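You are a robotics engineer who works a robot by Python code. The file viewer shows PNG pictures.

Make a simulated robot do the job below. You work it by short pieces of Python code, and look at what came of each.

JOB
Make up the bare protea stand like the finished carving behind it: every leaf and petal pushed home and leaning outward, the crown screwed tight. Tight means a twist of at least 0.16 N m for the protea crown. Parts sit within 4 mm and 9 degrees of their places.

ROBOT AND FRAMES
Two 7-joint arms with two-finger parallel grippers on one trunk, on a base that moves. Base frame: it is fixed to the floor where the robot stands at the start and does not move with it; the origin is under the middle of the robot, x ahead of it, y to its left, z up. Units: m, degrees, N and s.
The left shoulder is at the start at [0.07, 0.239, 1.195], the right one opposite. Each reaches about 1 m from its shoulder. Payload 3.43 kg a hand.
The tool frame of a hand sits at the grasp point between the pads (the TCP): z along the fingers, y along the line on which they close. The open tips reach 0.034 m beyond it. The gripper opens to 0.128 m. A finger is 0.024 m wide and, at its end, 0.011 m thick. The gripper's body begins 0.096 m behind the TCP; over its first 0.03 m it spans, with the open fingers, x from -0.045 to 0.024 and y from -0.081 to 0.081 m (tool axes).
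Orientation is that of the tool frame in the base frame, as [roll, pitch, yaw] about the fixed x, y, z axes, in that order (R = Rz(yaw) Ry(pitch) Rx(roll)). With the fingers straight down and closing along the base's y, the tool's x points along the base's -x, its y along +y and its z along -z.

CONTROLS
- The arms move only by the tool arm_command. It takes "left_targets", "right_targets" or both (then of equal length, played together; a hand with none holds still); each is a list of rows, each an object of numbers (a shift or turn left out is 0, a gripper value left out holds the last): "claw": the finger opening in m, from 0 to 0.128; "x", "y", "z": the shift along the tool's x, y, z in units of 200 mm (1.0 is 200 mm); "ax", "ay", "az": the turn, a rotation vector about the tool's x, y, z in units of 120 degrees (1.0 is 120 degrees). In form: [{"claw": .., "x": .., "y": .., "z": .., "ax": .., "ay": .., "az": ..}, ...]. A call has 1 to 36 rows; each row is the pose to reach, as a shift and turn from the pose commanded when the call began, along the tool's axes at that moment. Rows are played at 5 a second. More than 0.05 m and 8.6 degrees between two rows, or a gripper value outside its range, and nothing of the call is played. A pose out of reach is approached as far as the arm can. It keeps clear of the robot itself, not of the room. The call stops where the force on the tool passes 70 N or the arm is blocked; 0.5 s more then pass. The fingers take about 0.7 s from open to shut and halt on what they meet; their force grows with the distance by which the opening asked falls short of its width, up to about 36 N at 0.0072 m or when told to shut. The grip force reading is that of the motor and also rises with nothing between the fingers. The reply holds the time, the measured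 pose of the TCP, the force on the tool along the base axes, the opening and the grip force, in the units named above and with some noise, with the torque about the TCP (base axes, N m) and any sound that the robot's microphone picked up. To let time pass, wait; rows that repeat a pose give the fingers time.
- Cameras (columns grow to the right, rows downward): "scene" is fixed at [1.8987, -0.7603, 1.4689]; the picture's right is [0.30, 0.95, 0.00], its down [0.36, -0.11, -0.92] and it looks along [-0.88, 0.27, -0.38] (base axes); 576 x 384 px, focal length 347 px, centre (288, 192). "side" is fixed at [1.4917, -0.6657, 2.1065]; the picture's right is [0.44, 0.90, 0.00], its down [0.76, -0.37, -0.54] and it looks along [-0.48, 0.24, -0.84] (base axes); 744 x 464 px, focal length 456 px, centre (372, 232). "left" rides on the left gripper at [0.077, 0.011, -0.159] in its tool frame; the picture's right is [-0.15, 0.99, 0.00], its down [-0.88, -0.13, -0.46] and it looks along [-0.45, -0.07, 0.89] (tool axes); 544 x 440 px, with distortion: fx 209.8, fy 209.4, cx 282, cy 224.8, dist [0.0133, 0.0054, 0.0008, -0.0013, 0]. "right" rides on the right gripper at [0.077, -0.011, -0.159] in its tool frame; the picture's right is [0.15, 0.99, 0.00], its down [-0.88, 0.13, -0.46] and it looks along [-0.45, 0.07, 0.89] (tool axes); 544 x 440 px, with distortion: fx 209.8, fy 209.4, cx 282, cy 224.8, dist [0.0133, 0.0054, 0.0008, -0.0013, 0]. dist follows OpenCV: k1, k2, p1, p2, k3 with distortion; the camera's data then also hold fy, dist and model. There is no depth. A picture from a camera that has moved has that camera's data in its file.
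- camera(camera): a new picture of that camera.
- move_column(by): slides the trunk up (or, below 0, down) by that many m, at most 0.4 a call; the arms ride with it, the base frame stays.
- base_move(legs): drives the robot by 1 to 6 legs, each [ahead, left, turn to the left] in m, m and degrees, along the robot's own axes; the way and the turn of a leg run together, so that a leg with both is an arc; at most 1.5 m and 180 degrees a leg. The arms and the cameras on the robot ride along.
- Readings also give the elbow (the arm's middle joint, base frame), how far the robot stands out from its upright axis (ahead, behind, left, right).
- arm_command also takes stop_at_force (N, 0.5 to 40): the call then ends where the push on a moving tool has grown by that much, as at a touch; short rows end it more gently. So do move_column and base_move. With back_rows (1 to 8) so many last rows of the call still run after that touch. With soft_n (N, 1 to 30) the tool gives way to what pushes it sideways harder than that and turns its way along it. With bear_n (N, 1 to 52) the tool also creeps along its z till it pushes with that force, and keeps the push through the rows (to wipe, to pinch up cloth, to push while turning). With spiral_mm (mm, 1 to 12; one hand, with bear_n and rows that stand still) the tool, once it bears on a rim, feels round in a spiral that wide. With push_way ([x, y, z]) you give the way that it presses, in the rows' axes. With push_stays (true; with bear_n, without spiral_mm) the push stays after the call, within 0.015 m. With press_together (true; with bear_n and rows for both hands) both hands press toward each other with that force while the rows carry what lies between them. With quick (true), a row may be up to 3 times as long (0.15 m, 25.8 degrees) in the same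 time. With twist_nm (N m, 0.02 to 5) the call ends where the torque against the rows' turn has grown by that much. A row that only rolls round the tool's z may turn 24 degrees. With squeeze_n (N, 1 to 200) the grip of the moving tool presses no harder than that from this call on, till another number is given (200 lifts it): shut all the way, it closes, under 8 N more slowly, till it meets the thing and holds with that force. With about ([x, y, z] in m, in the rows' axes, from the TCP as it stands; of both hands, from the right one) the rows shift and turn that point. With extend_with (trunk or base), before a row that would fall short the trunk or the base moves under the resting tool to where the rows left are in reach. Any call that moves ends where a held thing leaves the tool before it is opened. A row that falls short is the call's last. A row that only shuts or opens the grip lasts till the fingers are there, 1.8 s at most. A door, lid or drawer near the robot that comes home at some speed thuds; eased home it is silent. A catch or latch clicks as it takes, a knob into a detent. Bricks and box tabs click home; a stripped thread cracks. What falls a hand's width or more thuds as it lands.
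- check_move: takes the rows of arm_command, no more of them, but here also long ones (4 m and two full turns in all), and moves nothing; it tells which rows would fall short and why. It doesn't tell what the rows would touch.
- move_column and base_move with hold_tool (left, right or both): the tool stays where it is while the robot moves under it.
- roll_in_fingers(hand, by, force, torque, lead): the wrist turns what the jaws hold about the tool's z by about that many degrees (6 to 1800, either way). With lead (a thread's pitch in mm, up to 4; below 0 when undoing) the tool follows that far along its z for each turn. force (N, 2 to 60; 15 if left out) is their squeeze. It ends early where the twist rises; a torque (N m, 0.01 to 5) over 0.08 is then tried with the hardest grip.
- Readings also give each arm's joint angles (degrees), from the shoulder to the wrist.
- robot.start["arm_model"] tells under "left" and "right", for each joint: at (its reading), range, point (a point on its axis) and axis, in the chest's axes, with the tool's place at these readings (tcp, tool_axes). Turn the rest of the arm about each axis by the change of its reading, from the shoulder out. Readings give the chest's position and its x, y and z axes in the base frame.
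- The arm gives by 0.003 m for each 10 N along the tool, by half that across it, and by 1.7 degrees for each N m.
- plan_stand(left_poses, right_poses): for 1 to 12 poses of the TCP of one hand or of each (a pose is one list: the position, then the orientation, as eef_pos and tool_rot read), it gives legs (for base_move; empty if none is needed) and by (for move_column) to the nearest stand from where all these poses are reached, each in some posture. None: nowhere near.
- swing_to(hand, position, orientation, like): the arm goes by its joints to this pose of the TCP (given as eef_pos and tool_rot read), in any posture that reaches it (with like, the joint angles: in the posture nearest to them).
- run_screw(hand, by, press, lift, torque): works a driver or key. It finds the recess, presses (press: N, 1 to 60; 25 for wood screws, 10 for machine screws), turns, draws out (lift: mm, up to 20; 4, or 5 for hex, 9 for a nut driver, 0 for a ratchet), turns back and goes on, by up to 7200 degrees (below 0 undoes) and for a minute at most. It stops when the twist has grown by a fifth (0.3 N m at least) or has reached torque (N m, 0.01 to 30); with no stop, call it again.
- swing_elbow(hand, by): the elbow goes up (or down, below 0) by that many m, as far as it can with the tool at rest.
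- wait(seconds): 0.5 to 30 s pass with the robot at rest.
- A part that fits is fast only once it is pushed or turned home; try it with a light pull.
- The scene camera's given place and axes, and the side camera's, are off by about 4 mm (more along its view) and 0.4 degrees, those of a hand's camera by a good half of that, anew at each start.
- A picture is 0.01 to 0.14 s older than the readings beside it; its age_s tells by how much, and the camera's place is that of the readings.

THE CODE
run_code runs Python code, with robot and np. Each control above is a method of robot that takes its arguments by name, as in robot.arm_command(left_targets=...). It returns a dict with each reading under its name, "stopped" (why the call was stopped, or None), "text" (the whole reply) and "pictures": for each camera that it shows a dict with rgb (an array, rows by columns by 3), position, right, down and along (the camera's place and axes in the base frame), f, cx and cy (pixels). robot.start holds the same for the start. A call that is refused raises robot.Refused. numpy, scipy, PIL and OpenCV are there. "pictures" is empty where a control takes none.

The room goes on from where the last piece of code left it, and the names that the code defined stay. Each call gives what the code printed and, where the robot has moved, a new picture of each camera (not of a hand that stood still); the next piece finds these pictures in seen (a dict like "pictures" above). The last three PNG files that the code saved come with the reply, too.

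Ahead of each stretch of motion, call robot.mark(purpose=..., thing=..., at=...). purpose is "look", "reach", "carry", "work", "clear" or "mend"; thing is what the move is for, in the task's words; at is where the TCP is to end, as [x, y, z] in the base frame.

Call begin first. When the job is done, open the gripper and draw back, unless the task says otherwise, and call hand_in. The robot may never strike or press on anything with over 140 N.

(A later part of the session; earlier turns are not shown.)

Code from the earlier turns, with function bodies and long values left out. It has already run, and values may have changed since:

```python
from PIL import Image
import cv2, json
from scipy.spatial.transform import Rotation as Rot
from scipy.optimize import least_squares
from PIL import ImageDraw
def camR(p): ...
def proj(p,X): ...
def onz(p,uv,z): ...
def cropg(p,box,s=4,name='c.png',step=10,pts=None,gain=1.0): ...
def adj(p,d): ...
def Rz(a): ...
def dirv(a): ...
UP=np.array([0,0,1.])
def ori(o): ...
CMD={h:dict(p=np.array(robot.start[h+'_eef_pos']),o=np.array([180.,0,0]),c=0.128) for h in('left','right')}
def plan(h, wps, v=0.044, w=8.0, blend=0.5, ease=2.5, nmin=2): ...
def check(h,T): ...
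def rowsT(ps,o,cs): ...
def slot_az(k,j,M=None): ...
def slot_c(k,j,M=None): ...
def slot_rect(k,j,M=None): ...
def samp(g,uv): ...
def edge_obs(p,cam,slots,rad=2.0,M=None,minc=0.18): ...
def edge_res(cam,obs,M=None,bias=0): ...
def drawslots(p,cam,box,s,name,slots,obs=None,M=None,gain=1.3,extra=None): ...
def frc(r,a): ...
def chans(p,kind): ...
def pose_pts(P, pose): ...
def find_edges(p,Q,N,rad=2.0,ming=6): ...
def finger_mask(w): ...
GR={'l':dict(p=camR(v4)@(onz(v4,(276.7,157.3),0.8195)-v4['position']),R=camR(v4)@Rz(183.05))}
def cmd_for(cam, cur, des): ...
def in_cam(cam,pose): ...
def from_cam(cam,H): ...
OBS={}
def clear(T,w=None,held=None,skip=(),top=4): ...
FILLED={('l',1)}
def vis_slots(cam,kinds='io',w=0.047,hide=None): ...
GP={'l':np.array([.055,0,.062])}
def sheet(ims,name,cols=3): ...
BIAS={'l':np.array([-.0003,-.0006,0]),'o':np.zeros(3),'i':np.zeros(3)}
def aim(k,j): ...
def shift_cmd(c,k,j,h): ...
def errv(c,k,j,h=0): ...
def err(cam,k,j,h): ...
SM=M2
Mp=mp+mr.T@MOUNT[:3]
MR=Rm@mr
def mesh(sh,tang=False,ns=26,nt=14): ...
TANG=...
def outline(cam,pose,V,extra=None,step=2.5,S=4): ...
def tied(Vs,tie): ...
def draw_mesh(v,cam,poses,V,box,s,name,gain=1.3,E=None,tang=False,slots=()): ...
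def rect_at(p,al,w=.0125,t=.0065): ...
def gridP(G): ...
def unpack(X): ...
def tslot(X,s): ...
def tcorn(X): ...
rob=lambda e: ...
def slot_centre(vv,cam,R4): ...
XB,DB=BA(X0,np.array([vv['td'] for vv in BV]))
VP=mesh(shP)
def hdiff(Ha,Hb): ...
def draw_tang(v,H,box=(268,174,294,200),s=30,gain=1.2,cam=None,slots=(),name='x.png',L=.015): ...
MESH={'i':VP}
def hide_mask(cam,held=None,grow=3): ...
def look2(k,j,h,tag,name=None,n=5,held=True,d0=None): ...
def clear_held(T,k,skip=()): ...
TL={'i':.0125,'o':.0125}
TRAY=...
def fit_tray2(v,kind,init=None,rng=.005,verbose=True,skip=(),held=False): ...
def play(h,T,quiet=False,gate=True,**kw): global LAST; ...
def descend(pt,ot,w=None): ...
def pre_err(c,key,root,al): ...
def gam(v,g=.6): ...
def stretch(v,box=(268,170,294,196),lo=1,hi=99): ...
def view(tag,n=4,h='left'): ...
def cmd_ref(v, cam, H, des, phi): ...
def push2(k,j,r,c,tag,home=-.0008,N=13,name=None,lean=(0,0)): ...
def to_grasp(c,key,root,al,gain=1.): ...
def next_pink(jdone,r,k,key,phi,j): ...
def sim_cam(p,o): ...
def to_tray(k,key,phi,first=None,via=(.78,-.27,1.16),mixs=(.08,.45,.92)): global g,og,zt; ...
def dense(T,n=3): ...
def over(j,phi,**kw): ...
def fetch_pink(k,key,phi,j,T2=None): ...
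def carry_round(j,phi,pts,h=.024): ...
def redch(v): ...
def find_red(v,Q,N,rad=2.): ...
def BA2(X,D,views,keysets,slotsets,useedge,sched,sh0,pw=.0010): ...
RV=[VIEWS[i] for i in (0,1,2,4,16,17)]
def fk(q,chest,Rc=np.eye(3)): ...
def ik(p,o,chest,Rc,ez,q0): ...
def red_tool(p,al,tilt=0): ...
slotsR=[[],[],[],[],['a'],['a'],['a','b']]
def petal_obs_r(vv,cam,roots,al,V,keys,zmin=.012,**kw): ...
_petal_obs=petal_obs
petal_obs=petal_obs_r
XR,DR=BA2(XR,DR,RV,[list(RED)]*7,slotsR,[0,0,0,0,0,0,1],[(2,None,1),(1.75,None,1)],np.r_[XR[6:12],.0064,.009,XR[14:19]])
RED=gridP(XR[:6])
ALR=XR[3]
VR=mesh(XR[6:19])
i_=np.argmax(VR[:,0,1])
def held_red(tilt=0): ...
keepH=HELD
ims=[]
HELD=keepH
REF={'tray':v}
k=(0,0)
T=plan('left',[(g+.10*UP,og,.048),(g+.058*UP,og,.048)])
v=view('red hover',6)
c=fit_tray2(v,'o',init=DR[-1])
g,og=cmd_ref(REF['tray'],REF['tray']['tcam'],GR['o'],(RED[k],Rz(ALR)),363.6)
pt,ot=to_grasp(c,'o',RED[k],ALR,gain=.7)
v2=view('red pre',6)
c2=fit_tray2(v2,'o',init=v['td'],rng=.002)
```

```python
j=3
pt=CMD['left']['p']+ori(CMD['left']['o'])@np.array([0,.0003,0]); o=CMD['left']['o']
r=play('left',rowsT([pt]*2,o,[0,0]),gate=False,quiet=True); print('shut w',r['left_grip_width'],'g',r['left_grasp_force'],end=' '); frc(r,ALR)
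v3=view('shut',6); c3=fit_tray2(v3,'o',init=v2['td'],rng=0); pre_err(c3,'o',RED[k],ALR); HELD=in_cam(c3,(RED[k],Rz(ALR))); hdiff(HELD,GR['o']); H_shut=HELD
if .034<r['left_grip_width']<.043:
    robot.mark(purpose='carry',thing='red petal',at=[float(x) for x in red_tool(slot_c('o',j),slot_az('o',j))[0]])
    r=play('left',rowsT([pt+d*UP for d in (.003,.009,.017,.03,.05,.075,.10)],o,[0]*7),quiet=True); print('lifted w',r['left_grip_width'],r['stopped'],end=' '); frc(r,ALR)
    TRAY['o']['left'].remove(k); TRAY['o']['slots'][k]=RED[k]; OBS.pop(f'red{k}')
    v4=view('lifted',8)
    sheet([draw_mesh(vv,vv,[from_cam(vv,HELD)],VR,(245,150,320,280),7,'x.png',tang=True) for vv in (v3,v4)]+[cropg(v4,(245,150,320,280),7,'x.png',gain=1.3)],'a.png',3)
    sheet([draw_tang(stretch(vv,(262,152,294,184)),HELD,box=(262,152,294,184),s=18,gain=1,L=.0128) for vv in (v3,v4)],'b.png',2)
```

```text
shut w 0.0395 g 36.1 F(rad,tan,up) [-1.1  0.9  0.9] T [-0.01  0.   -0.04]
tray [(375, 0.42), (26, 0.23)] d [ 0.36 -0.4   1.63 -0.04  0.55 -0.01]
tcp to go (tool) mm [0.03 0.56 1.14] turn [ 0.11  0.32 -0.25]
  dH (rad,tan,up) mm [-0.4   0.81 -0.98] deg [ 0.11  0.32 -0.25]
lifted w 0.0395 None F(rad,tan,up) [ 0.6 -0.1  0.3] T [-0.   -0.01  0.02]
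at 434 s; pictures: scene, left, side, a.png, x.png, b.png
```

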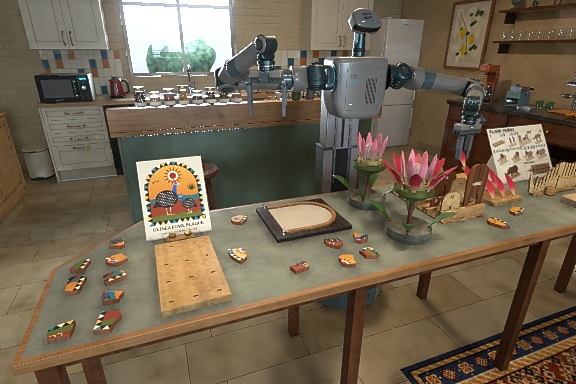

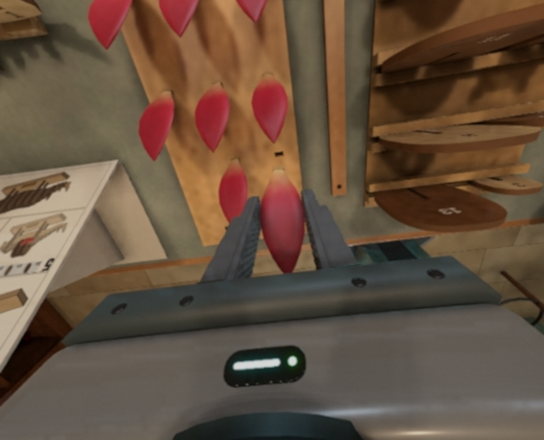

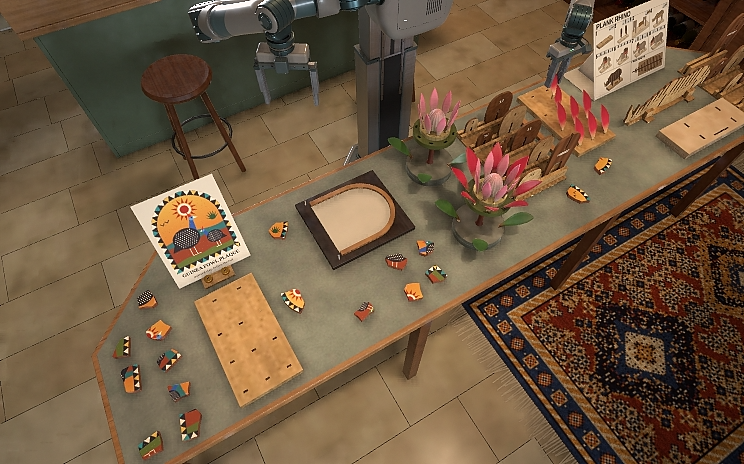

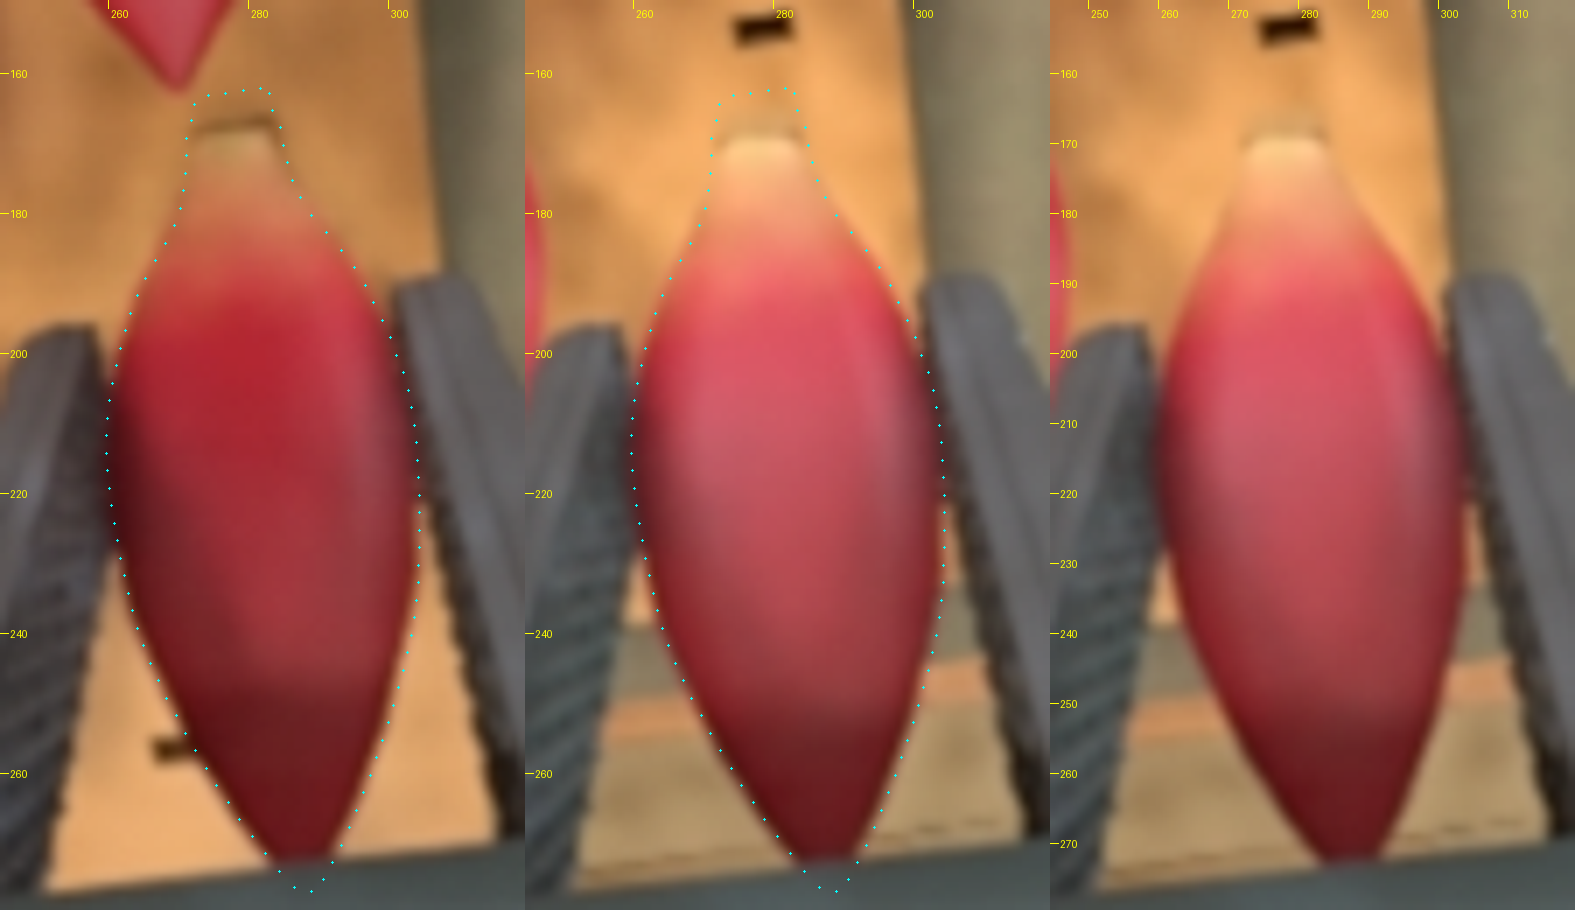

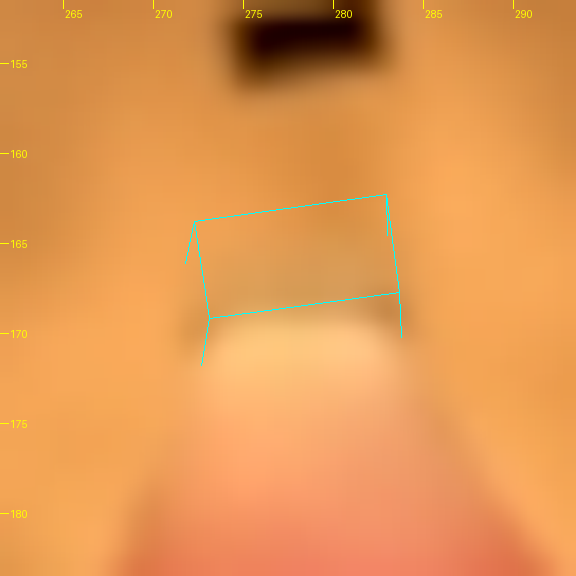

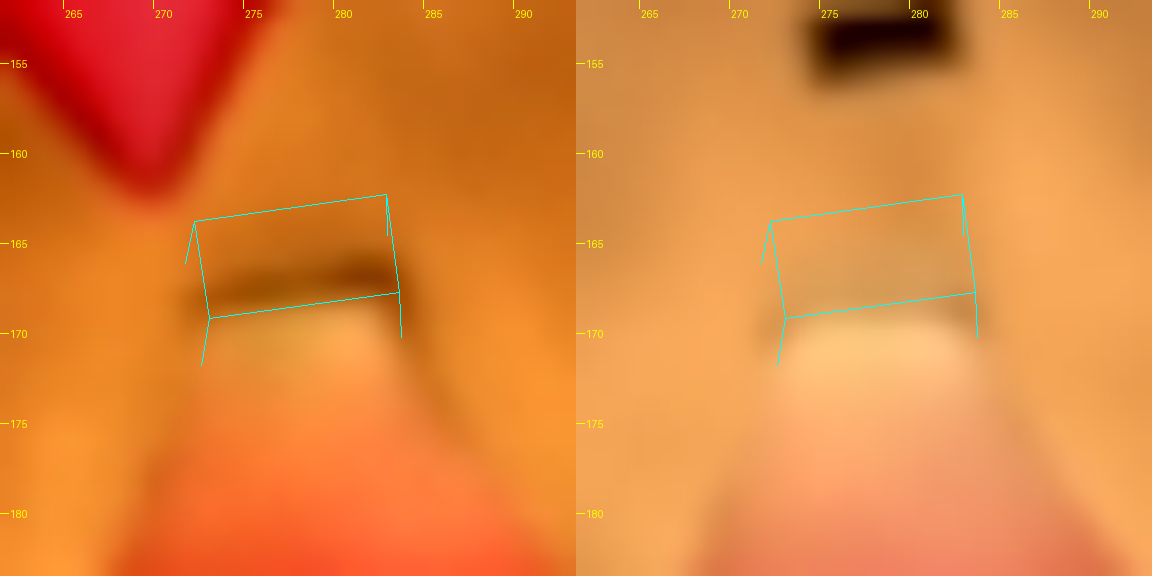

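```python
RV+= [v,v2,v4]; DR=np.r_[DR,[v['td'],v2['td'],v3['td']]]
fit_tray2(v4,'o',init=v3['td'],rng=.002,held=True); DR[-1]=v4['td']
ks=[list(RED)]*9+[[kk for kk in RED if kk!=(0,0)]]; slotsR=[[],[],[],[],['a'],['a'],['a','b'],['a'],[],[(0,0)]]
XR,DR=BA2(XR,DR,RV,ks,slotsR,[0,0,0,0,0,0,1,1,1,1],[(2,None,1),(1.75,None,1),(1.75,None,1)],np.r_[XR[6:12],.0055,.008,XR[14:19]])
for a_ in unpack(XR): print(a_)
print((DR*[1e3,1e3,1e3,57.3,57.3,57.3]).round(2))
RED=gridP(XR[:6]); ALR=XR[3]; VR=mesh(XR[6:19]); MESH['o']=VR
TRAY['o'].update(roots=RED,al=ALR,V=VR,corn=tcorn(XR),slots={'a':tslot(XR,'a').mean(0),'b':tslot(XR,'b').mean(0),(0,0):RED[0,0]},bias=(XR[27],XR[29]))
print(proj(adj(v4,DR[-1]),RED[0,0]),slot_centre(v4,adj(v4,DR[-1]),rect_at(RED[0,0],ALR)))
TRAY['o']['left'].append((0,0)); del TRAY['o']['slots'][0,0]; c3=fit_tray2(v3,'o',init=DR[-2],rng=0); TRAY['o']['left'].remove((0,0)); TRAY['o']['slots'][0,0]=RED[0,0]
HELD=in_cam(c3,(RED[0,0],Rz(ALR))); hdiff(HELD,H_shut); i_=np.argmax(VR[:,0,1]); print('widest',VR[i_-1:i_+2,0])
im=draw_tang(stretch(v3,(262,152,294,184)),HELD,box=(262,152,294,184),s=18,gain=1,L=.0128); d=ImageDraw.Draw(im); Q=[((u-262+.5)*18,(w-152+.5)*18) for u,w in proj(c3,rect_at(RED[0,0],ALR))]; d.line(Q+Q[:1],fill='yellow'); im.save('b.png')
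```

```text
tray [(306, 0.39), (2, 2.2), (29, 0.25)] d [ 0.12  0.21  0.18  0.    0.24 -0.22]
[(2072, 0.4), (12, 0.68), (149, 0.19), (85, 0.53)]
[(2058, 0.41), (12, 0.68), (149, 0.26), (85, 0.54)]
[(2039, 0.4), (12, 0.69), (149, 0.26), (85, 0.54)]
[  0.5749   0.5637   0.8239 183.7131   0.0948   0.0659]
[25.5229 51.4085  0.1154  0.0034  0.0009  0.0016  0.0062  0.0097  0.0165  0.0203  0.0176  0.0101  0.0011]
[ 0.1106 -0.026   0.1099 -0.1056]
[-0.2187  0.1402 -0.1603  0.0289]
[-0.1404  0.      0.0405]
[[-0.17  0.47 -0.03 -0.08  0.05  0.15]
 [-0.24 -0.4  -0.44 -0.08 -0.15  0.1 ]
 [ 0.05  0.42 -0.57 -0.05 -0.    0.2 ]
 [-0.15  0.43 -0.95  0.06  0.02  0.06]
 [ 0.62 -0.13 -0.72  0.03 -0.14  0.06]
 [ 0.15  0.31 -0.24 -0.   -0.06  0.06]
 [-0.11 -0.66  0.87 -0.07  0.16 -0.18]
 [-0.66 -0.72  1.01 -0.07  0.35  0.01]
 [ 0.25 -0.22  1.   -0.05  0.37 -0.1 ]
 [ 0.25  0.5  -0.14 -0.02  0.15 -0.17]]
[[278.5164 153.4724]] (array([278.5328, 153.5786]), array([-0.5287, -0.2795]))
tray [(370, 0.41), (26, 0.22)] d [ 0.69 -0.25  1.1  -0.04  0.44  0.02]
  dH (rad,tan,up) mm [1.08 0.   0.25] deg [-0.01 -0.11  0.03]
widest [[0.024  0.0197 0.0448]
 [0.027  0.0202 0.0489]
 [0.0302 0.0202 0.0529]]
at 434 s; pictures: x.png, b.png
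```

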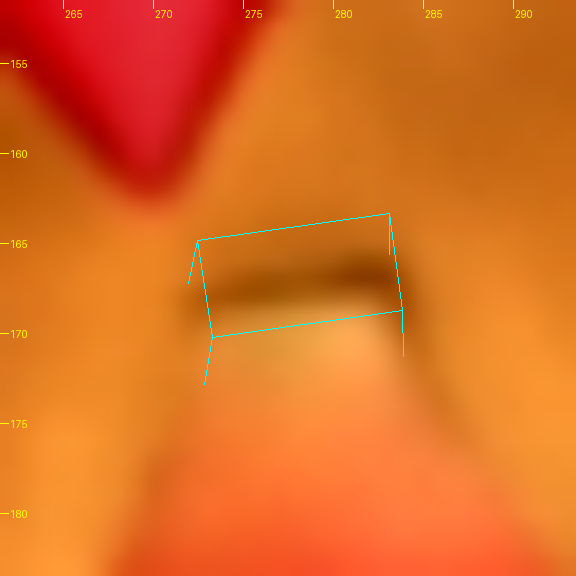

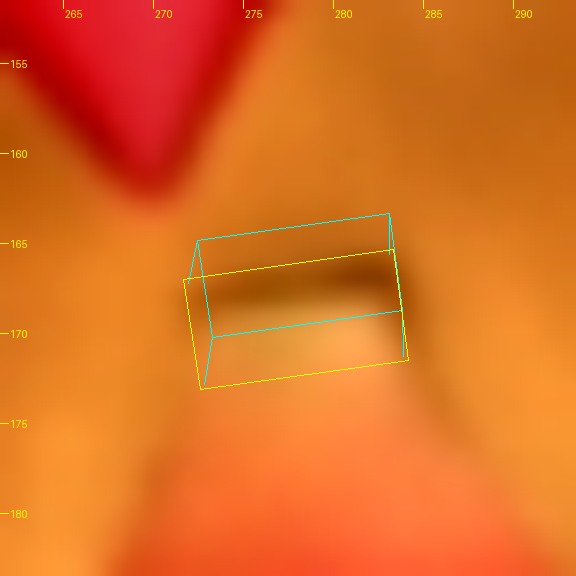

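```python
for kk in TRAY['o']['left']: OBS[f'red{kk}']=pose_pts(VR[::2,::2].reshape(-1,3),(RED[kk],Rz(ALR)))
GP['o']=np.array([.0285,.0002,.066]); GR['o']=held_red(0)
for kk,jj in FILLED:
    if kk=='i': OBS[f'i{jj}']=pose_pts(VP.reshape(-1,3),(slot_c('i',jj)-.001*UP,Rz(slot_az('i',jj))))
def red_phi(j): return {4:363.6,3:318.6,2:273.6,1:228.6,0:183.6,7:138.6,6:93.6,5:408.6}[j]
def red_hover(j,h=.026,out=.012):
    a=slot_az('o',j); des=(aim('o',j)+h*UP+out*dirv(a),Rz(a))
    if 'stand' in REF: return cmd_ref(REF['stand'],REF['stand']['fit'],HELD,des,red_phi(j))
    return cmd_ref(REF['tray'],REF['tray']['tcam'],HELD,des,red_phi(j))
def carry_red(j,vias,zc=1.14,h=.026,out=.012,out2=.03):
    a=slot_az('o',j); pt,ot=red_hover(j,h,out); o0=CMD['left']['o']; mix=lambda f_:o0+(ot-o0)*f_
    return plan('left',[(p,mix(f_),0) for p,f_ in vias]+[(np.r_[(pt+out2*dirv(a))[:2],zc],ot,0),(pt+.012*UP+.004*dirv(a),ot,0),(pt,ot,0)])
REF['tray']=v2; v2['tcam']=adj(v2,DR[-2]); v2['td']=DR[-2]
T=carry_red(3,[([.52,.44,1.11],.25),([.50,.25,1.14],.8)]); D=dense(T); print(len(T),check('left',T)[:200]); clear_held(D,'o'); clear(D,w=.04)
for out_ in (0,.004,.008):
    for h_ in (0,.017,.026):
        print(out_,h_,end=' '); clear_held(np.array([np.r_[np.r_[red_tool(slot_c('o',3)+h_*UP+out_*dirv(slot_az('o',3)),slot_az('o',3))],0]]),'o',skip=('stand',))
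```

```text
16 left hand would fall short: row 6, 7, 8, 9, 10, 11, 12 (row 6: joint 4 at its end (1 is at the shoulder); short by 0.011 m and 1.0 degrees; another posture of the arm reaches the last pose; with exten
part clearance mm [('stand', 13), ('red(1, 0)', 23), ('i3', 27)]
clearance mm [('i3/finger', 29), ('i2/finger', 29), ('rack/finger', 57), ('i4/finger', 58)]
0 0 part clearance mm [('i3', 24), ('i2', 24), ('crown', 39)]
0 0.017 part clearance mm [('i3', 19), ('i2', 19), ('crown', 33)]
0 0.026 part clearance mm [('i3', 17), ('i2', 17), ('crown', 31)]
0.004 0 part clearance mm [('i3', 28), ('i2', 28), ('crown', 43)]
0.004 0.017 part clearance mm [('i3', 22), ('i2', 23), ('crown', 36)]
0.004 0.026 part clearance mm [('i3', 20), ('i2', 20), ('crown', 35)]
0.008 0 part clearance mm [('i3', 31), ('i2', 31), ('crown', 46)]
0.008 0.017 part clearance mm [('i3', 26), ('i2', 26), ('crown', 40)]
0.008 0.026 part clearance mm [('i3', 24), ('i2', 24), ('crown', 39)]
at 434 s; pictures: scene, side
```

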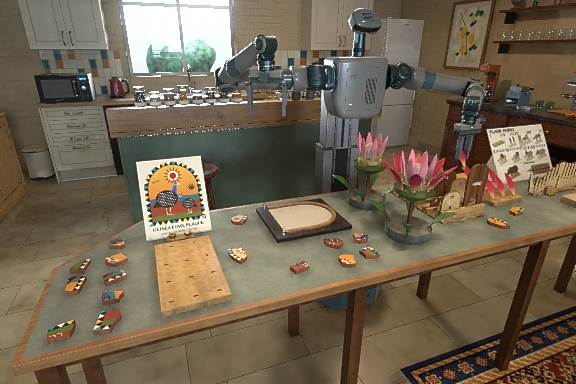

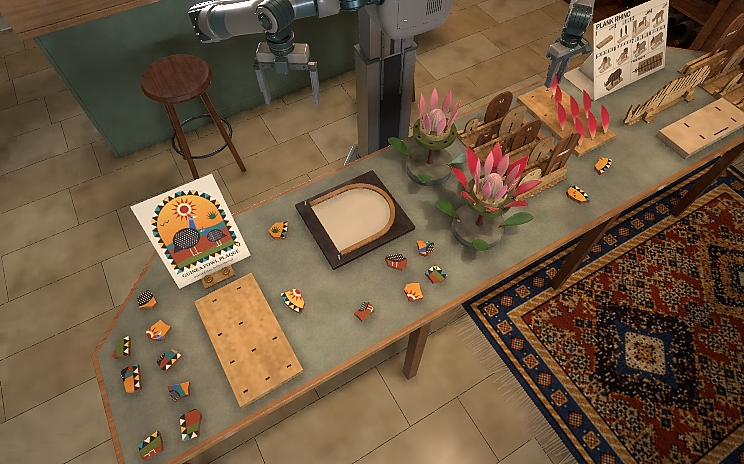

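```python
T=carry_red(3,[([.575,.45,1.10],.25),([.565,.24,1.145],.8)],out=.007,out2=.022); D=dense(T); t_=check('left',T); print(len(T),t_[:200]); m2=clear_held(D,'o',skip=('stand',)); m1=clear(D,w=.04)
if 'every row' in t_ and min(m1,m2)>.012:
    r=play('left',T); v5=view('red over',8)
    draw_mesh(v5,v5,[(slot_c('i',jj)-.0012*UP,Rz(slot_az('i',jj))) for jj in range(8)],VP,(160,0,400,280),4,'a.png',slots=[('o',jj) for jj in range(8)]);
```

```text
16 every row is in reach
part clearance mm [('red(1, 0)', 22), ('i3', 23), ('i2', 23)]
clearance mm [('i3/finger', 24), ('i2/finger', 24), ('i4/finger', 53), ('i1/finger', 54)]
t 438.8 stop: None | p [0.5154, 0.079, 1.0936] o [318.6  -0.1  -0.4] F [0.9, -0.1, 0.2] T [-0.03, -0.03, 0.0] w 0.0395 g 35.9 
   q [84.9, 7.2, -85.3, 127.4, -92.0, 96.7, 77.7] elbow [0.6439, 0.3874, 1.2952]
    ["left joints allow a turn about the tool's z of: [250.0, -90.0]"]
at 439 s; pictures: scene, left, side, a.png
```

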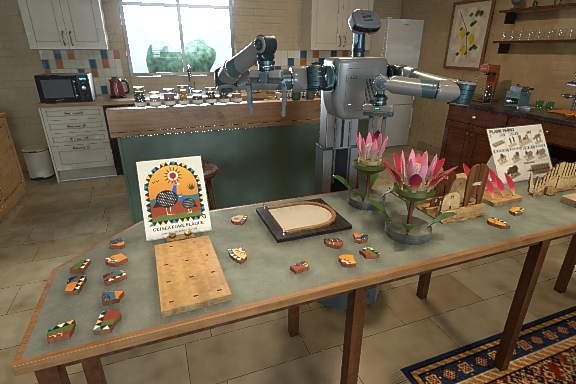

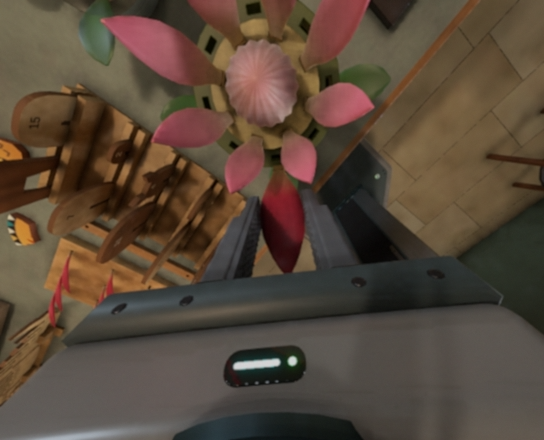

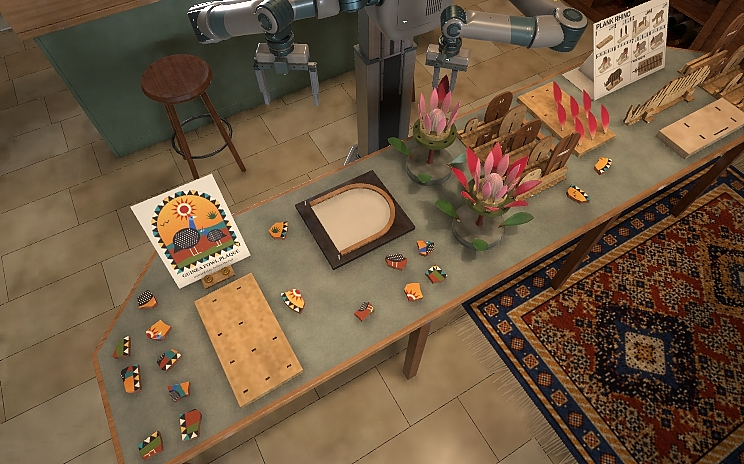

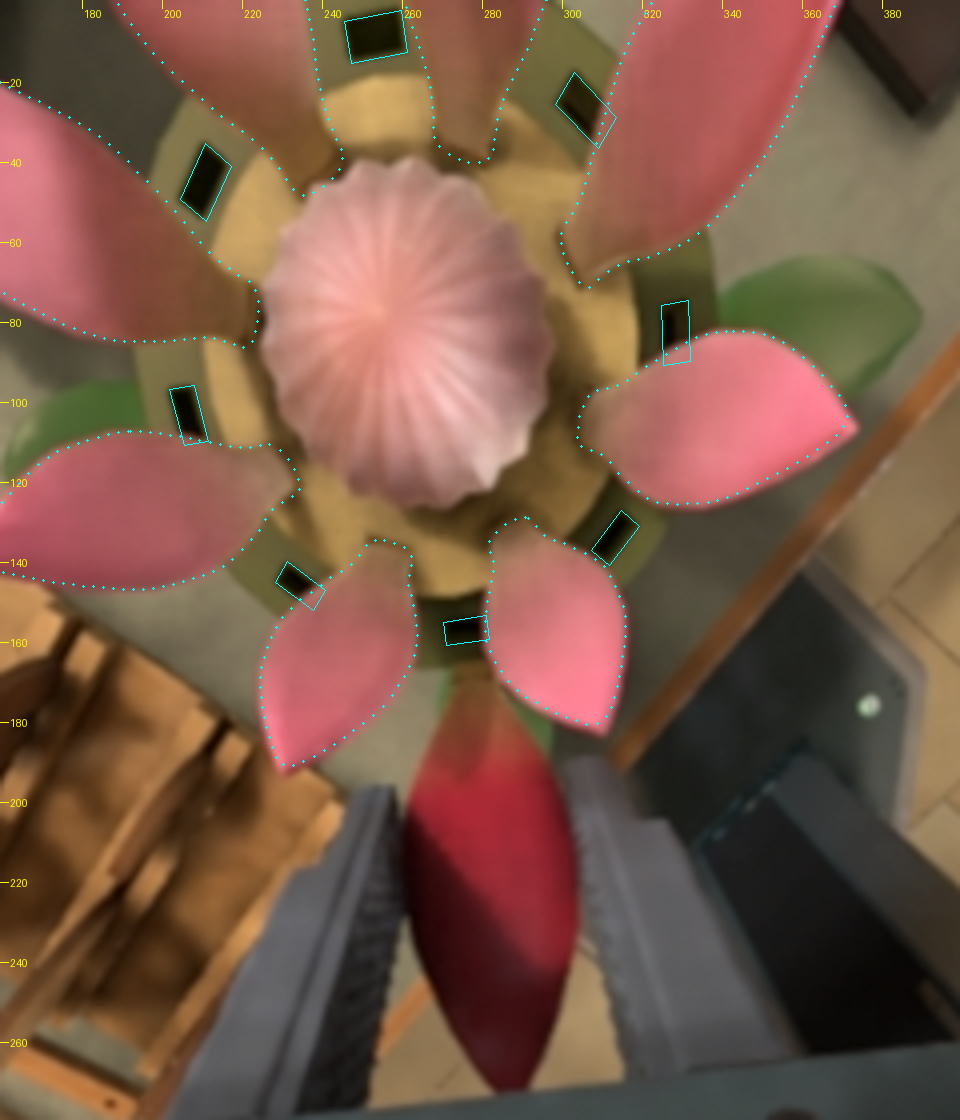

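```python
PPOSE={jj:(slot_c('i',jj)-.0012*UP,Rz(slot_az('i',jj))) for jj in range(8)}; PCAL=False
def mesh_mask(cam,V,pose,S=1):
    m=np.zeros((440,544),np.uint8); W=pose_pts(V.reshape(-1,3),pose)
    if ((W-cam['position'])@camR(cam)[2]).min()<.02: return m
    Q=np.clip(proj(cam,W),-3000,3000).reshape(len(V),-1,2)
    for i in range(len(Q)-1): cv2.fillConvexPoly(m,cv2.convexHull((Q[i:i+2].reshape(-1,2)*16).round().astype(np.int32)),1,shift=4)
    return m
def stand_obs(v,cam,held,rad):
    dil=lambda m,n:cv2.dilate(m,np.ones((n,n),np.uint8)).astype(float)
    pm={jj:mesh_mask(cam,VP,PPOSE[jj]) for jj in range(8)}; rm={jj:mesh_mask(cam,VR,(slot_c('o',jj)-.001*UP,Rz(slot_az('o',jj)))) for kk,jj in FILLED if kk=='o'}
    cm=np.zeros((440,544),np.uint8); cv2.fillConvexPoly(cm,cv2.convexHull(proj(cam,OBS['crown']).round().astype(np.int32)),1)
    hm=finger_mask(v['w']).copy()
    if held: hm|=mesh_mask(cam,VR,from_cam(cam,HELD))|mesh_mask(cam,TANG,from_cam(cam,HELD))
    allm=hm|cm
    for m in list(pm.values())+list(rm.values()): allm=allm|m
    A=dil(allm,3); sl=[('o',jj) for jj in range(8) if ('o',jj) not in FILLED and ((slot_rect('o',jj)-cam['position'])@camR(cam)[2]).min()>.03]; ob=[]
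    for o_ in edge_obs(v,cam,sl,rad=rad):
        Q=proj(cam,slot_rect(o_[0],o_[1])); n=o_[3]-Q.mean(0); a_,b_=Q[o_[2]],Q[(o_[2]+1)%4]; d=(b_-a_)/np.linalg.norm(b_-a_); N=np.array([d[1],-d[0]]); N*=np.sign(N@n)
        X=onz(cam,o_[3]+1.5*N,SM['i'][1])
        if samp(A,o_[3]+np.array([[0,0],1.3*N,-1.3*N])).max()<.3 and np.linalg.norm(X[:2]-SM['c'])>.0535: ob.append(o_)
    po=[]
    for jj in range(8):
        if not pm[jj].any(): continue
        tie=outline(cam,PPOSE[jj],VP,step=4.)
        if tie is None: continue
        L=tied([VP],tie); Q=proj(cam,pose_pts(L,PPOSE[jj])); other=hm|cm
        for j2,m in pm.items():
            if j2!=jj: other=other|m
        for m in rm.values(): other=other|m
        ok=(samp(dil(other,5),Q)<.3)&(L[:,2]>.022)&(L[:,2]<.097)&(Q[:,0]>3)&(Q[:,0]<540)&(Q[:,1]>3)&(Q[:,1]<300)
        if ok.sum()<3: continue
        e=find_edges(v,Q[ok],tie[2][ok],rad); g_=~np.isnan(e)
        if g_.sum(): po.append((jj,L[ok][g_],(Q[ok]+e[:,None]*tie[2][ok])[g_],tie[2][ok][g_]))
    return ob,po
def locate3(v,held=True,d0=None,verbose=True,search=.005):
    d=np.zeros(6) if d0 is None else np.array(d0,float)
    if search:
        cam=adj(v,d); P=[];N=[]
        for jj in range(8):
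            if ((pose_pts(VP.reshape(-1,3),PPOSE[jj])-cam['position'])@camR(cam)[2]).min()<.03: continue
            tie=outline(cam,PPOSE[jj],VP,step=5.)
            if tie is None: continue
            L=tied([VP],tie); W=pose_pts(L,PPOSE[jj]); Q=proj(cam,W); ok=(L[:,2]>.03)&(Q[:,1]>3)&(Q[:,1]<200)&(Q[:,0]>3)&(Q[:,0]<540); P.append(W[ok]); N.append(tie[2][ok])
        P=np.concatenate(P); N=np.concatenate(N); g_=chans(v,'i'); rr=np.arange(-search,search+1e-9,.001); best=(-1e9,None)
        for D in np.array(np.meshgrid(rr,rr,rr[::2])).reshape(3,-1).T:
            Q=proj(cam,P-D); s=np.sum(np.clip(samp(g_,Q-1.2*N)-samp(g_,Q+1.2*N),-.1,.1))
            if s>best[0]: best=(s,D)
        d[:3]+=best[1]
    b=np.array([-.26,0.])
    for it in range(3):
        ob,po=stand_obs(v,adj(v,d),held,2.5 if it==0 else 1.75); Pp=np.concatenate([pose_pts(o_[1],PPOSE[o_[0]]) for o_ in po]); Ep=np.concatenate([o_[2] for o_ in po]); Np=np.concatenate([o_[3] for o_ in po]); wp=.5 if PCAL else .12
        def res(x,split=False):
            cam=adj(v,x[:6]); out=[rob(edge_res(cam,ob,None,x[6])/.25) if ob else np.zeros(0),rob((((proj(cam,Pp)-Ep)*Np).sum(1)+x[7])/.4)*wp,x[:3]/.002,x[3:6]/np.radians(.15),[(x[6]+.26)/.1,x[7]/.2]]
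            return out if split else np.concatenate(out)
        o_=least_squares(res,np.r_[d,b],x_scale=[1e-3]*3+[3e-3]*3+[.3,.3]); d=o_.x[:6]; b=o_.x[6:]
    rs=res(o_.x,True)
    if verbose: print('stand: slot pts',len(ob),'med',np.median(np.abs(rs[0])*.25).round(2) if ob else '', 'pink pts',len(Pp),'med',np.median(np.abs(rs[1])/wp*.4).round(2),'b',b.round(2),'d',(d*[1e3,1e3,1e3,57.3,57.3,57.3]).round(2))
    v['fit']=adj(v,d); v['d']=d; v['ob']=ob; v['po']=po; return v['fit']
c5=locate3(v5); err(c5,'o',3,.026)
draw_mesh(v5,c5,list(PPOSE.values()),VP,(180,0,380,200),5,'a.png',slots=[('o',jj) for jj in range(8)],E=[o_[3] for o_ in v5['ob']]+[e_ for o_ in v5['po'] for e_ in o_[2]]);
RB=(262,148,296,184)
def red_sheet(pairs,j,name='b.png'):
    st=lambda vv:gam(stretch(vv,(268,152,284,184),0,97),.8)
    sheet([draw_tang(st(vv),HELD,box=RB,s=16,gain=1,cam=cc,slots=[('o',j)],L=TL['o']) for vv,cc in pairs]+[cropg(st(vv),RB,16,'x.png',step=5) for vv,cc in pairs],name,2*len(pairs) if len(pairs)<2 else len(pairs))
TL['o']=.0128; red_sheet([(v5,c5)],3)
```

```text
stand: slot pts 36 med 0.1 pink pts 183 med 0.39 b [-0.2   0.07] d [ 0.09 -0.47 -0.68  0.11  0.1  -0.09]
  to go (rad,tan,up) mm [-9.07 -1.61  1.72] turn [ 0.35 -0.15  0.22]
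at 439 s; pictures: a.png, x.png, b.png
```

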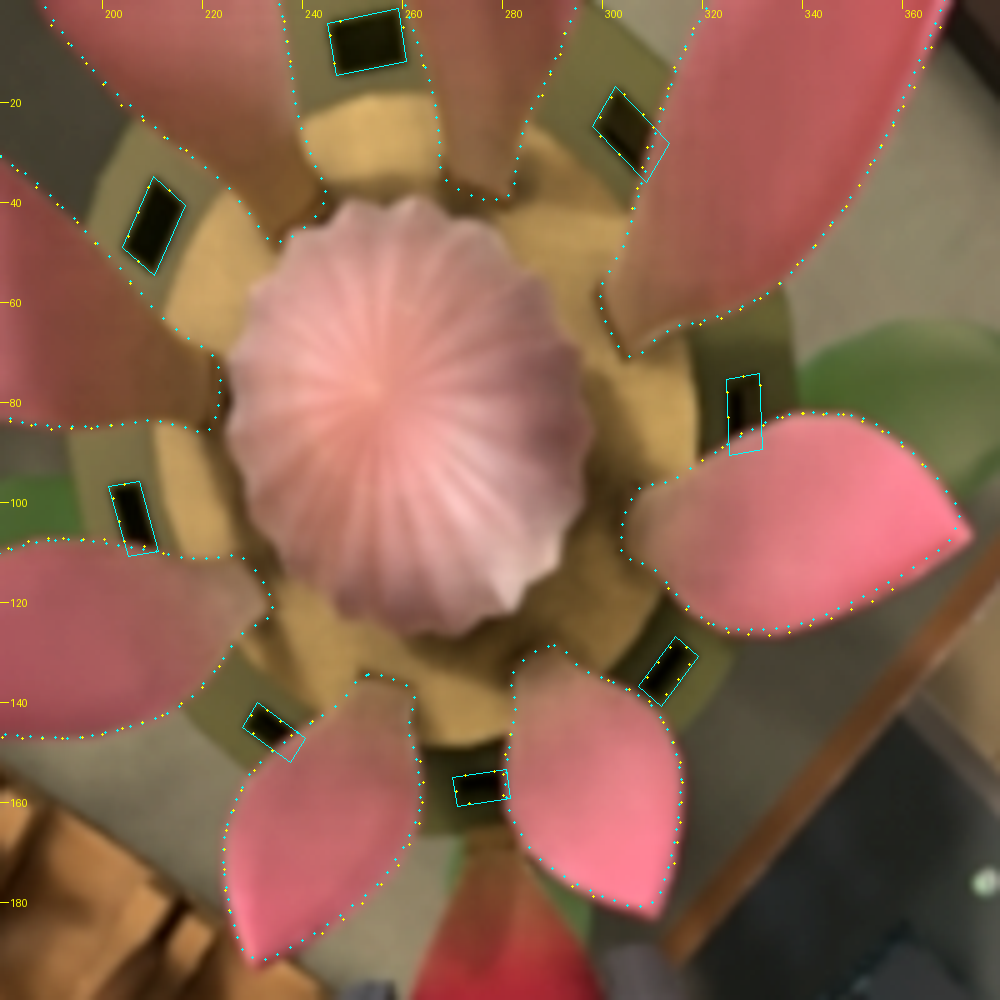

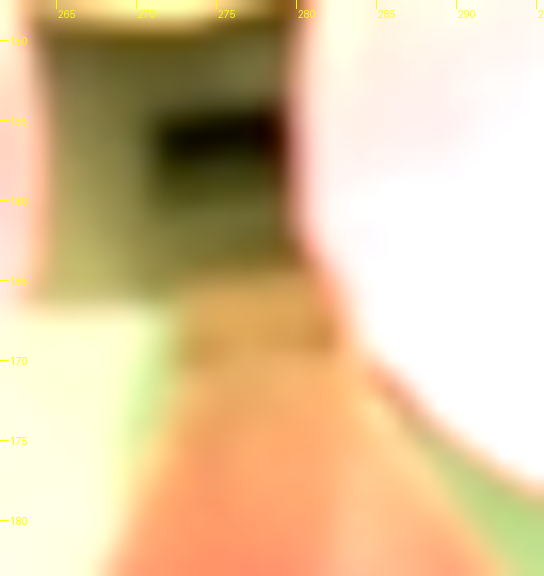

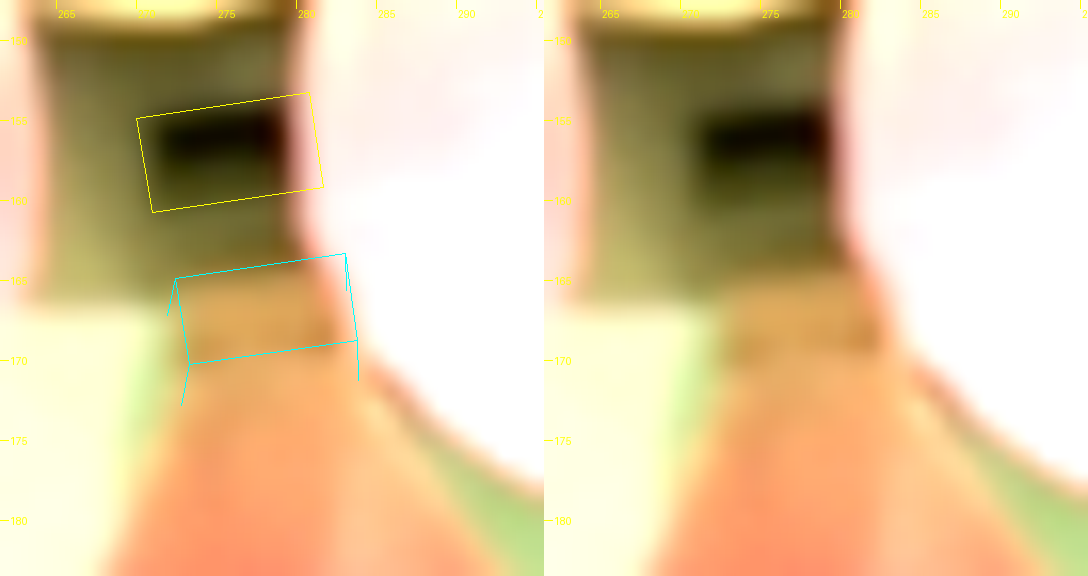

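```python
TANGR=TANG.copy(); TANGR[...,2]*=.0128/.015
PIV=np.array([.0285,0,.051])
def held_mod(H,x):
    # x: shift (3, m) and turn about the grip point (3, deg), in the part's axes
    R=Rot.from_rotvec(np.radians(x[3:6])).as_matrix(); return dict(p=H['p']+H['R']@(x[:3]+PIV-R@PIV),R=H['R']@R)
def fit_red(v,cam,H0,H=None,verbose=True,tang=True,spiv=2.5,rad=2.):
    fm=finger_mask(v['w']).copy(); fm[:255]=0; occ=fm
    if cam is not None:
        for jj in range(8): occ=occ|mesh_mask(cam,VP,PPOSE[jj])
    cam=cam or v; occ=cv2.dilate(occ,np.ones((5,5),np.uint8)).astype(float); H=H or H0; x=np.zeros(6); pr=np.array([.0005,.0005,.0005,.6,spiv,.6])
    for it in range(3):
        Hc=H if it==0 else held_mod(H0,x); pose=from_cam(cam,Hc); tie=outline(cam,pose,VR,step=2.); L=tied([VR],tie); Q=proj(cam,pose_pts(L,pose)); N=tie[2]
        ok=(samp(occ,Q)<.3)&(L[:,2]>.006)&((L[:,2]<.036)|(L[:,2]>.066)); e=find_edges(v,Q,N,rad if it==0 else 1.6,ming=5); ok&=~np.isnan(e); P1,E1,N1=L[ok],(Q+e[:,None]*N)[ok],N[ok]
        P2=np.zeros((0,3));E2=np.zeros((0,2));N2=E2
        if tang:
            Lt=np.array([[-.003,y,-TL['o']] for y in np.linspace(-.004,.004,7)]); Q=proj(cam,pose_pts(Lt,pose)); d=Q[-1]-Q[0]; d/=np.linalg.norm(d); n=np.array([d[1],-d[0]]); n*=-np.sign(n[1]); N=np.tile(n,(7,1))
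            e=find_edges(v,Q,N,rad if it==0 else 1.6,ming=4); ok=~np.isnan(e)&(samp(occ,Q)<.3); P2,E2,N2=Lt[ok],(Q+e[:,None]*N)[ok],N[ok]
        def res(x,split=False):
            pose=from_cam(cam,held_mod(H0,x[:6])); out=[rob((((proj(cam,pose_pts(P1,pose))-E1)*N1).sum(1)+x[6])/.4)*.45,rob(((proj(cam,pose_pts(P2,pose))-E2)*N2).sum(1)/.3) if len(P2) else np.zeros(0),x[:6]/pr,[x[6]/.2]]
            return out if split else np.concatenate(out)
        o_=least_squares(res,np.r_[x,0],x_scale=[1e-3]*3+[1]*3+[.3]); x=o_.x[:6]
    rs=res(o_.x,True); Hn=held_mod(H0,x); tip=lambda H:H['p']+H['R']@[0,0,-TL['o']]
    if verbose: print('  red',len(P1),'med',(np.median(np.abs(rs[0]))/.45*.4).round(2),'tang',len(P2),(-rs[1]*.3).round(1),'x',(x*[1e3,1e3,1e3,1,1,1]).round(2),'tip moved',(H0['R'].T@(tip(Hn)-tip(H0))*1e3).round(2))
    v['rE']=np.r_[E1,E2]; return Hn
H_shut=HELD
for vv in (v3,v4): fit_red(vv,None,H_shut,tang=False)
fit_red(v5,c5,H_shut,tang=False); Hn=fit_red(v5,c5,H_shut)
draw_mesh(v5,c5,[from_cam(c5,Hn)],VR,(245,150,320,280),7,'b.png',E=v5['rE'],gain=1.8)
def cal_pinks(views):
    global PCAL
    for jj in range(8):
        ob=[(vv['fit'],)+o_[1:] for vv in views for o_ in vv['po'] if o_[0]==jj]
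        if not ob: continue
        p0,R0_=slot_c('i',jj)-.0012*UP,Rz(slot_az('i',jj)); mk=lambda x:(p0+R0_@x[:3],R0_@Rot.from_rotvec(np.radians(x[3:6])).as_matrix())
        res=lambda x:np.r_[np.concatenate([rob(((proj(c_,pose_pts(L,mk(x)))-E)*N).sum(1)/.4) for c_,L,E,N in ob]),x/np.array([.0004,.0004,.0012,1,1,1.5])]
        o_=least_squares(res,np.zeros(6),x_scale=[1e-3]*3+[1]*3); PPOSE[jj]=mk(o_.x); print('pink',jj,len(o_.fun)-6,(o_.x*[1e3,1e3,1e3,1,1,1]).round(2),'med',(np.median(np.abs(o_.fun[:-6]))*.4).round(2))
cal_pinks([v5])
```

```text
red 54 med 0.14 tang 0 [] x [-0.11 -0.23 -0.13  0.21 -0.04 -0.17] tip moved [-0.07  0.09 -0.15]
  red 55 med 0.1 tang 0 [] x [-0.05 -0.28 -0.08  0.11 -1.23 -0.13] tip moved [ 1.32 -0.1  -0.68]
  red 54 med 0.14 tang 0 [] x [-0.09 -0.18 -0.14  0.34 -1.47 -0.24] tip moved [ 1.56  0.32 -0.85]
  red 54 med 0.15 tang 4 [ 0. -0. -0.  0.] x [-0.02 -0.18 -0.12  0.39 -0.71 -0.27] tip moved [ 0.78  0.38 -0.46]
pink 0 44 [ 0.14  0.4   1.06 -0.33 -0.54 -1.12] med 0.18
pink 1 31 [-0.37 -0.16  0.64 -0.29  0.49 -0.97] med 0.2
pink 2 21 [-0.33  0.34  1.35 -0.27  0.3  -0.86] med 0.16
pink 3 17 [-0.43 -0.07  1.44 -0.09  0.49 -0.32] med 0.17
pink 4 25 [-0.26 -0.14  1.42  0.5   0.32  0.85] med 0.16
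pink 5 28 [-0.79  0.18  0.04  0.33  0.78  0.45] med 0.21
pink 6 6 [-0.27 -0.07 -0.63 -0.26 -0.7   0.44] med 0.31
pink 7 11 [-0.05 -0.15  0.02 -0.44 -0.43 -0.05] med 0.09
at 439 s; pictures: b.png
```

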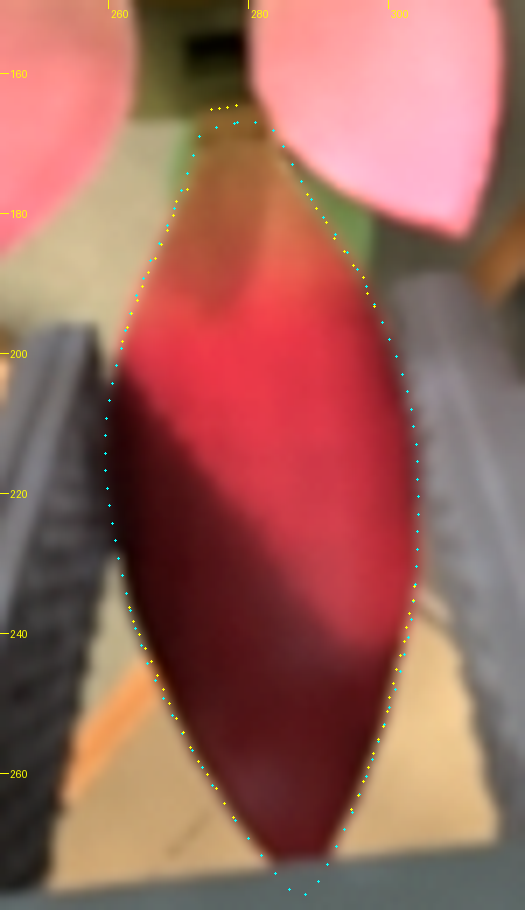

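```python
HELD=Hn; PCAL=True; BIAS['o']=np.array([.0003,0,0])
_look2=look2
def look2(k,j,h,tag,name=None,n=6,held=True,d0=None,refit=False):
    global HELD
    if k=='i': return _look2(k,j,h,tag,name=name,held=held)
    v=view(tag,n); c=locate3(v,held=held,d0=DLAST.get('d'),search=.003); DLAST['d']=v['d']
    if held:
        Hn=fit_red(v,c,HELD,tang=refit,spiv=2.)
        if refit: HELD=Hn
        err(c,k,j,h); v['H']=HELD
    return v,c
DLAST={'d':v5['d']}
def approach(j,c,h=.0185,gain=.9):
    a=slot_az('o',j); e=errv(c,'o',j,h); pt,ot=cmd_for(c,from_cam(c,HELD),(aim('o',j)+h*UP,Rz(a)))
    if np.abs(ot-CMD['left']['o']).max()<.8: pt,ot=shift_cmd(c,'o',j,h),CMD['left']['o']
    p0=CMD['left']['p']; o0=CMD['left']['o']; pt=pt-(1-gain)*Rz(a)@np.r_[e[:2],0]
    T=np.array([np.r_[p0[:2]+(pt-p0)[:2]*f1,p0[2]+(pt[2]-p0[2])*f2,o0+(ot-o0)*f1,0] for f1,f2 in ((.6,.2),(1,.6),(1,1))])
    return play('left',T,quiet=True,gate=False)
r=approach(3,c5); v6,c6=look2('o',3,.0185,'red'); fit_red(v6,c6,HELD); red_sheet([(v6,c6)],3)
```

```text
stand: slot pts 37 med 0.1 pink pts 195 med 0.22 b [-0.17  0.07] d [-1.89  0.28  0.77  0.12  0.14 -0.01]
  red 41 med 0.13 tang 0 [] x [-0.03 -0.02 -0.12  0.02 -0.77  0.02] tip moved [ 0.83 -0.01 -0.49]
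  to go (rad,tan,up) mm [-1.2   1.25 -0.47] turn [0.   0.56 0.47]
  red 39 med 0.13 tang 7 [-0.1 -0.1 -0.   0.   0.1  0.1 -0. ] x [-0.05 -0.03 -0.12  0.05  0.19  0.02] tip moved [-0.26  0.02 -0.03]
at 440 s; pictures: scene, left, side, x.png, b.png
```

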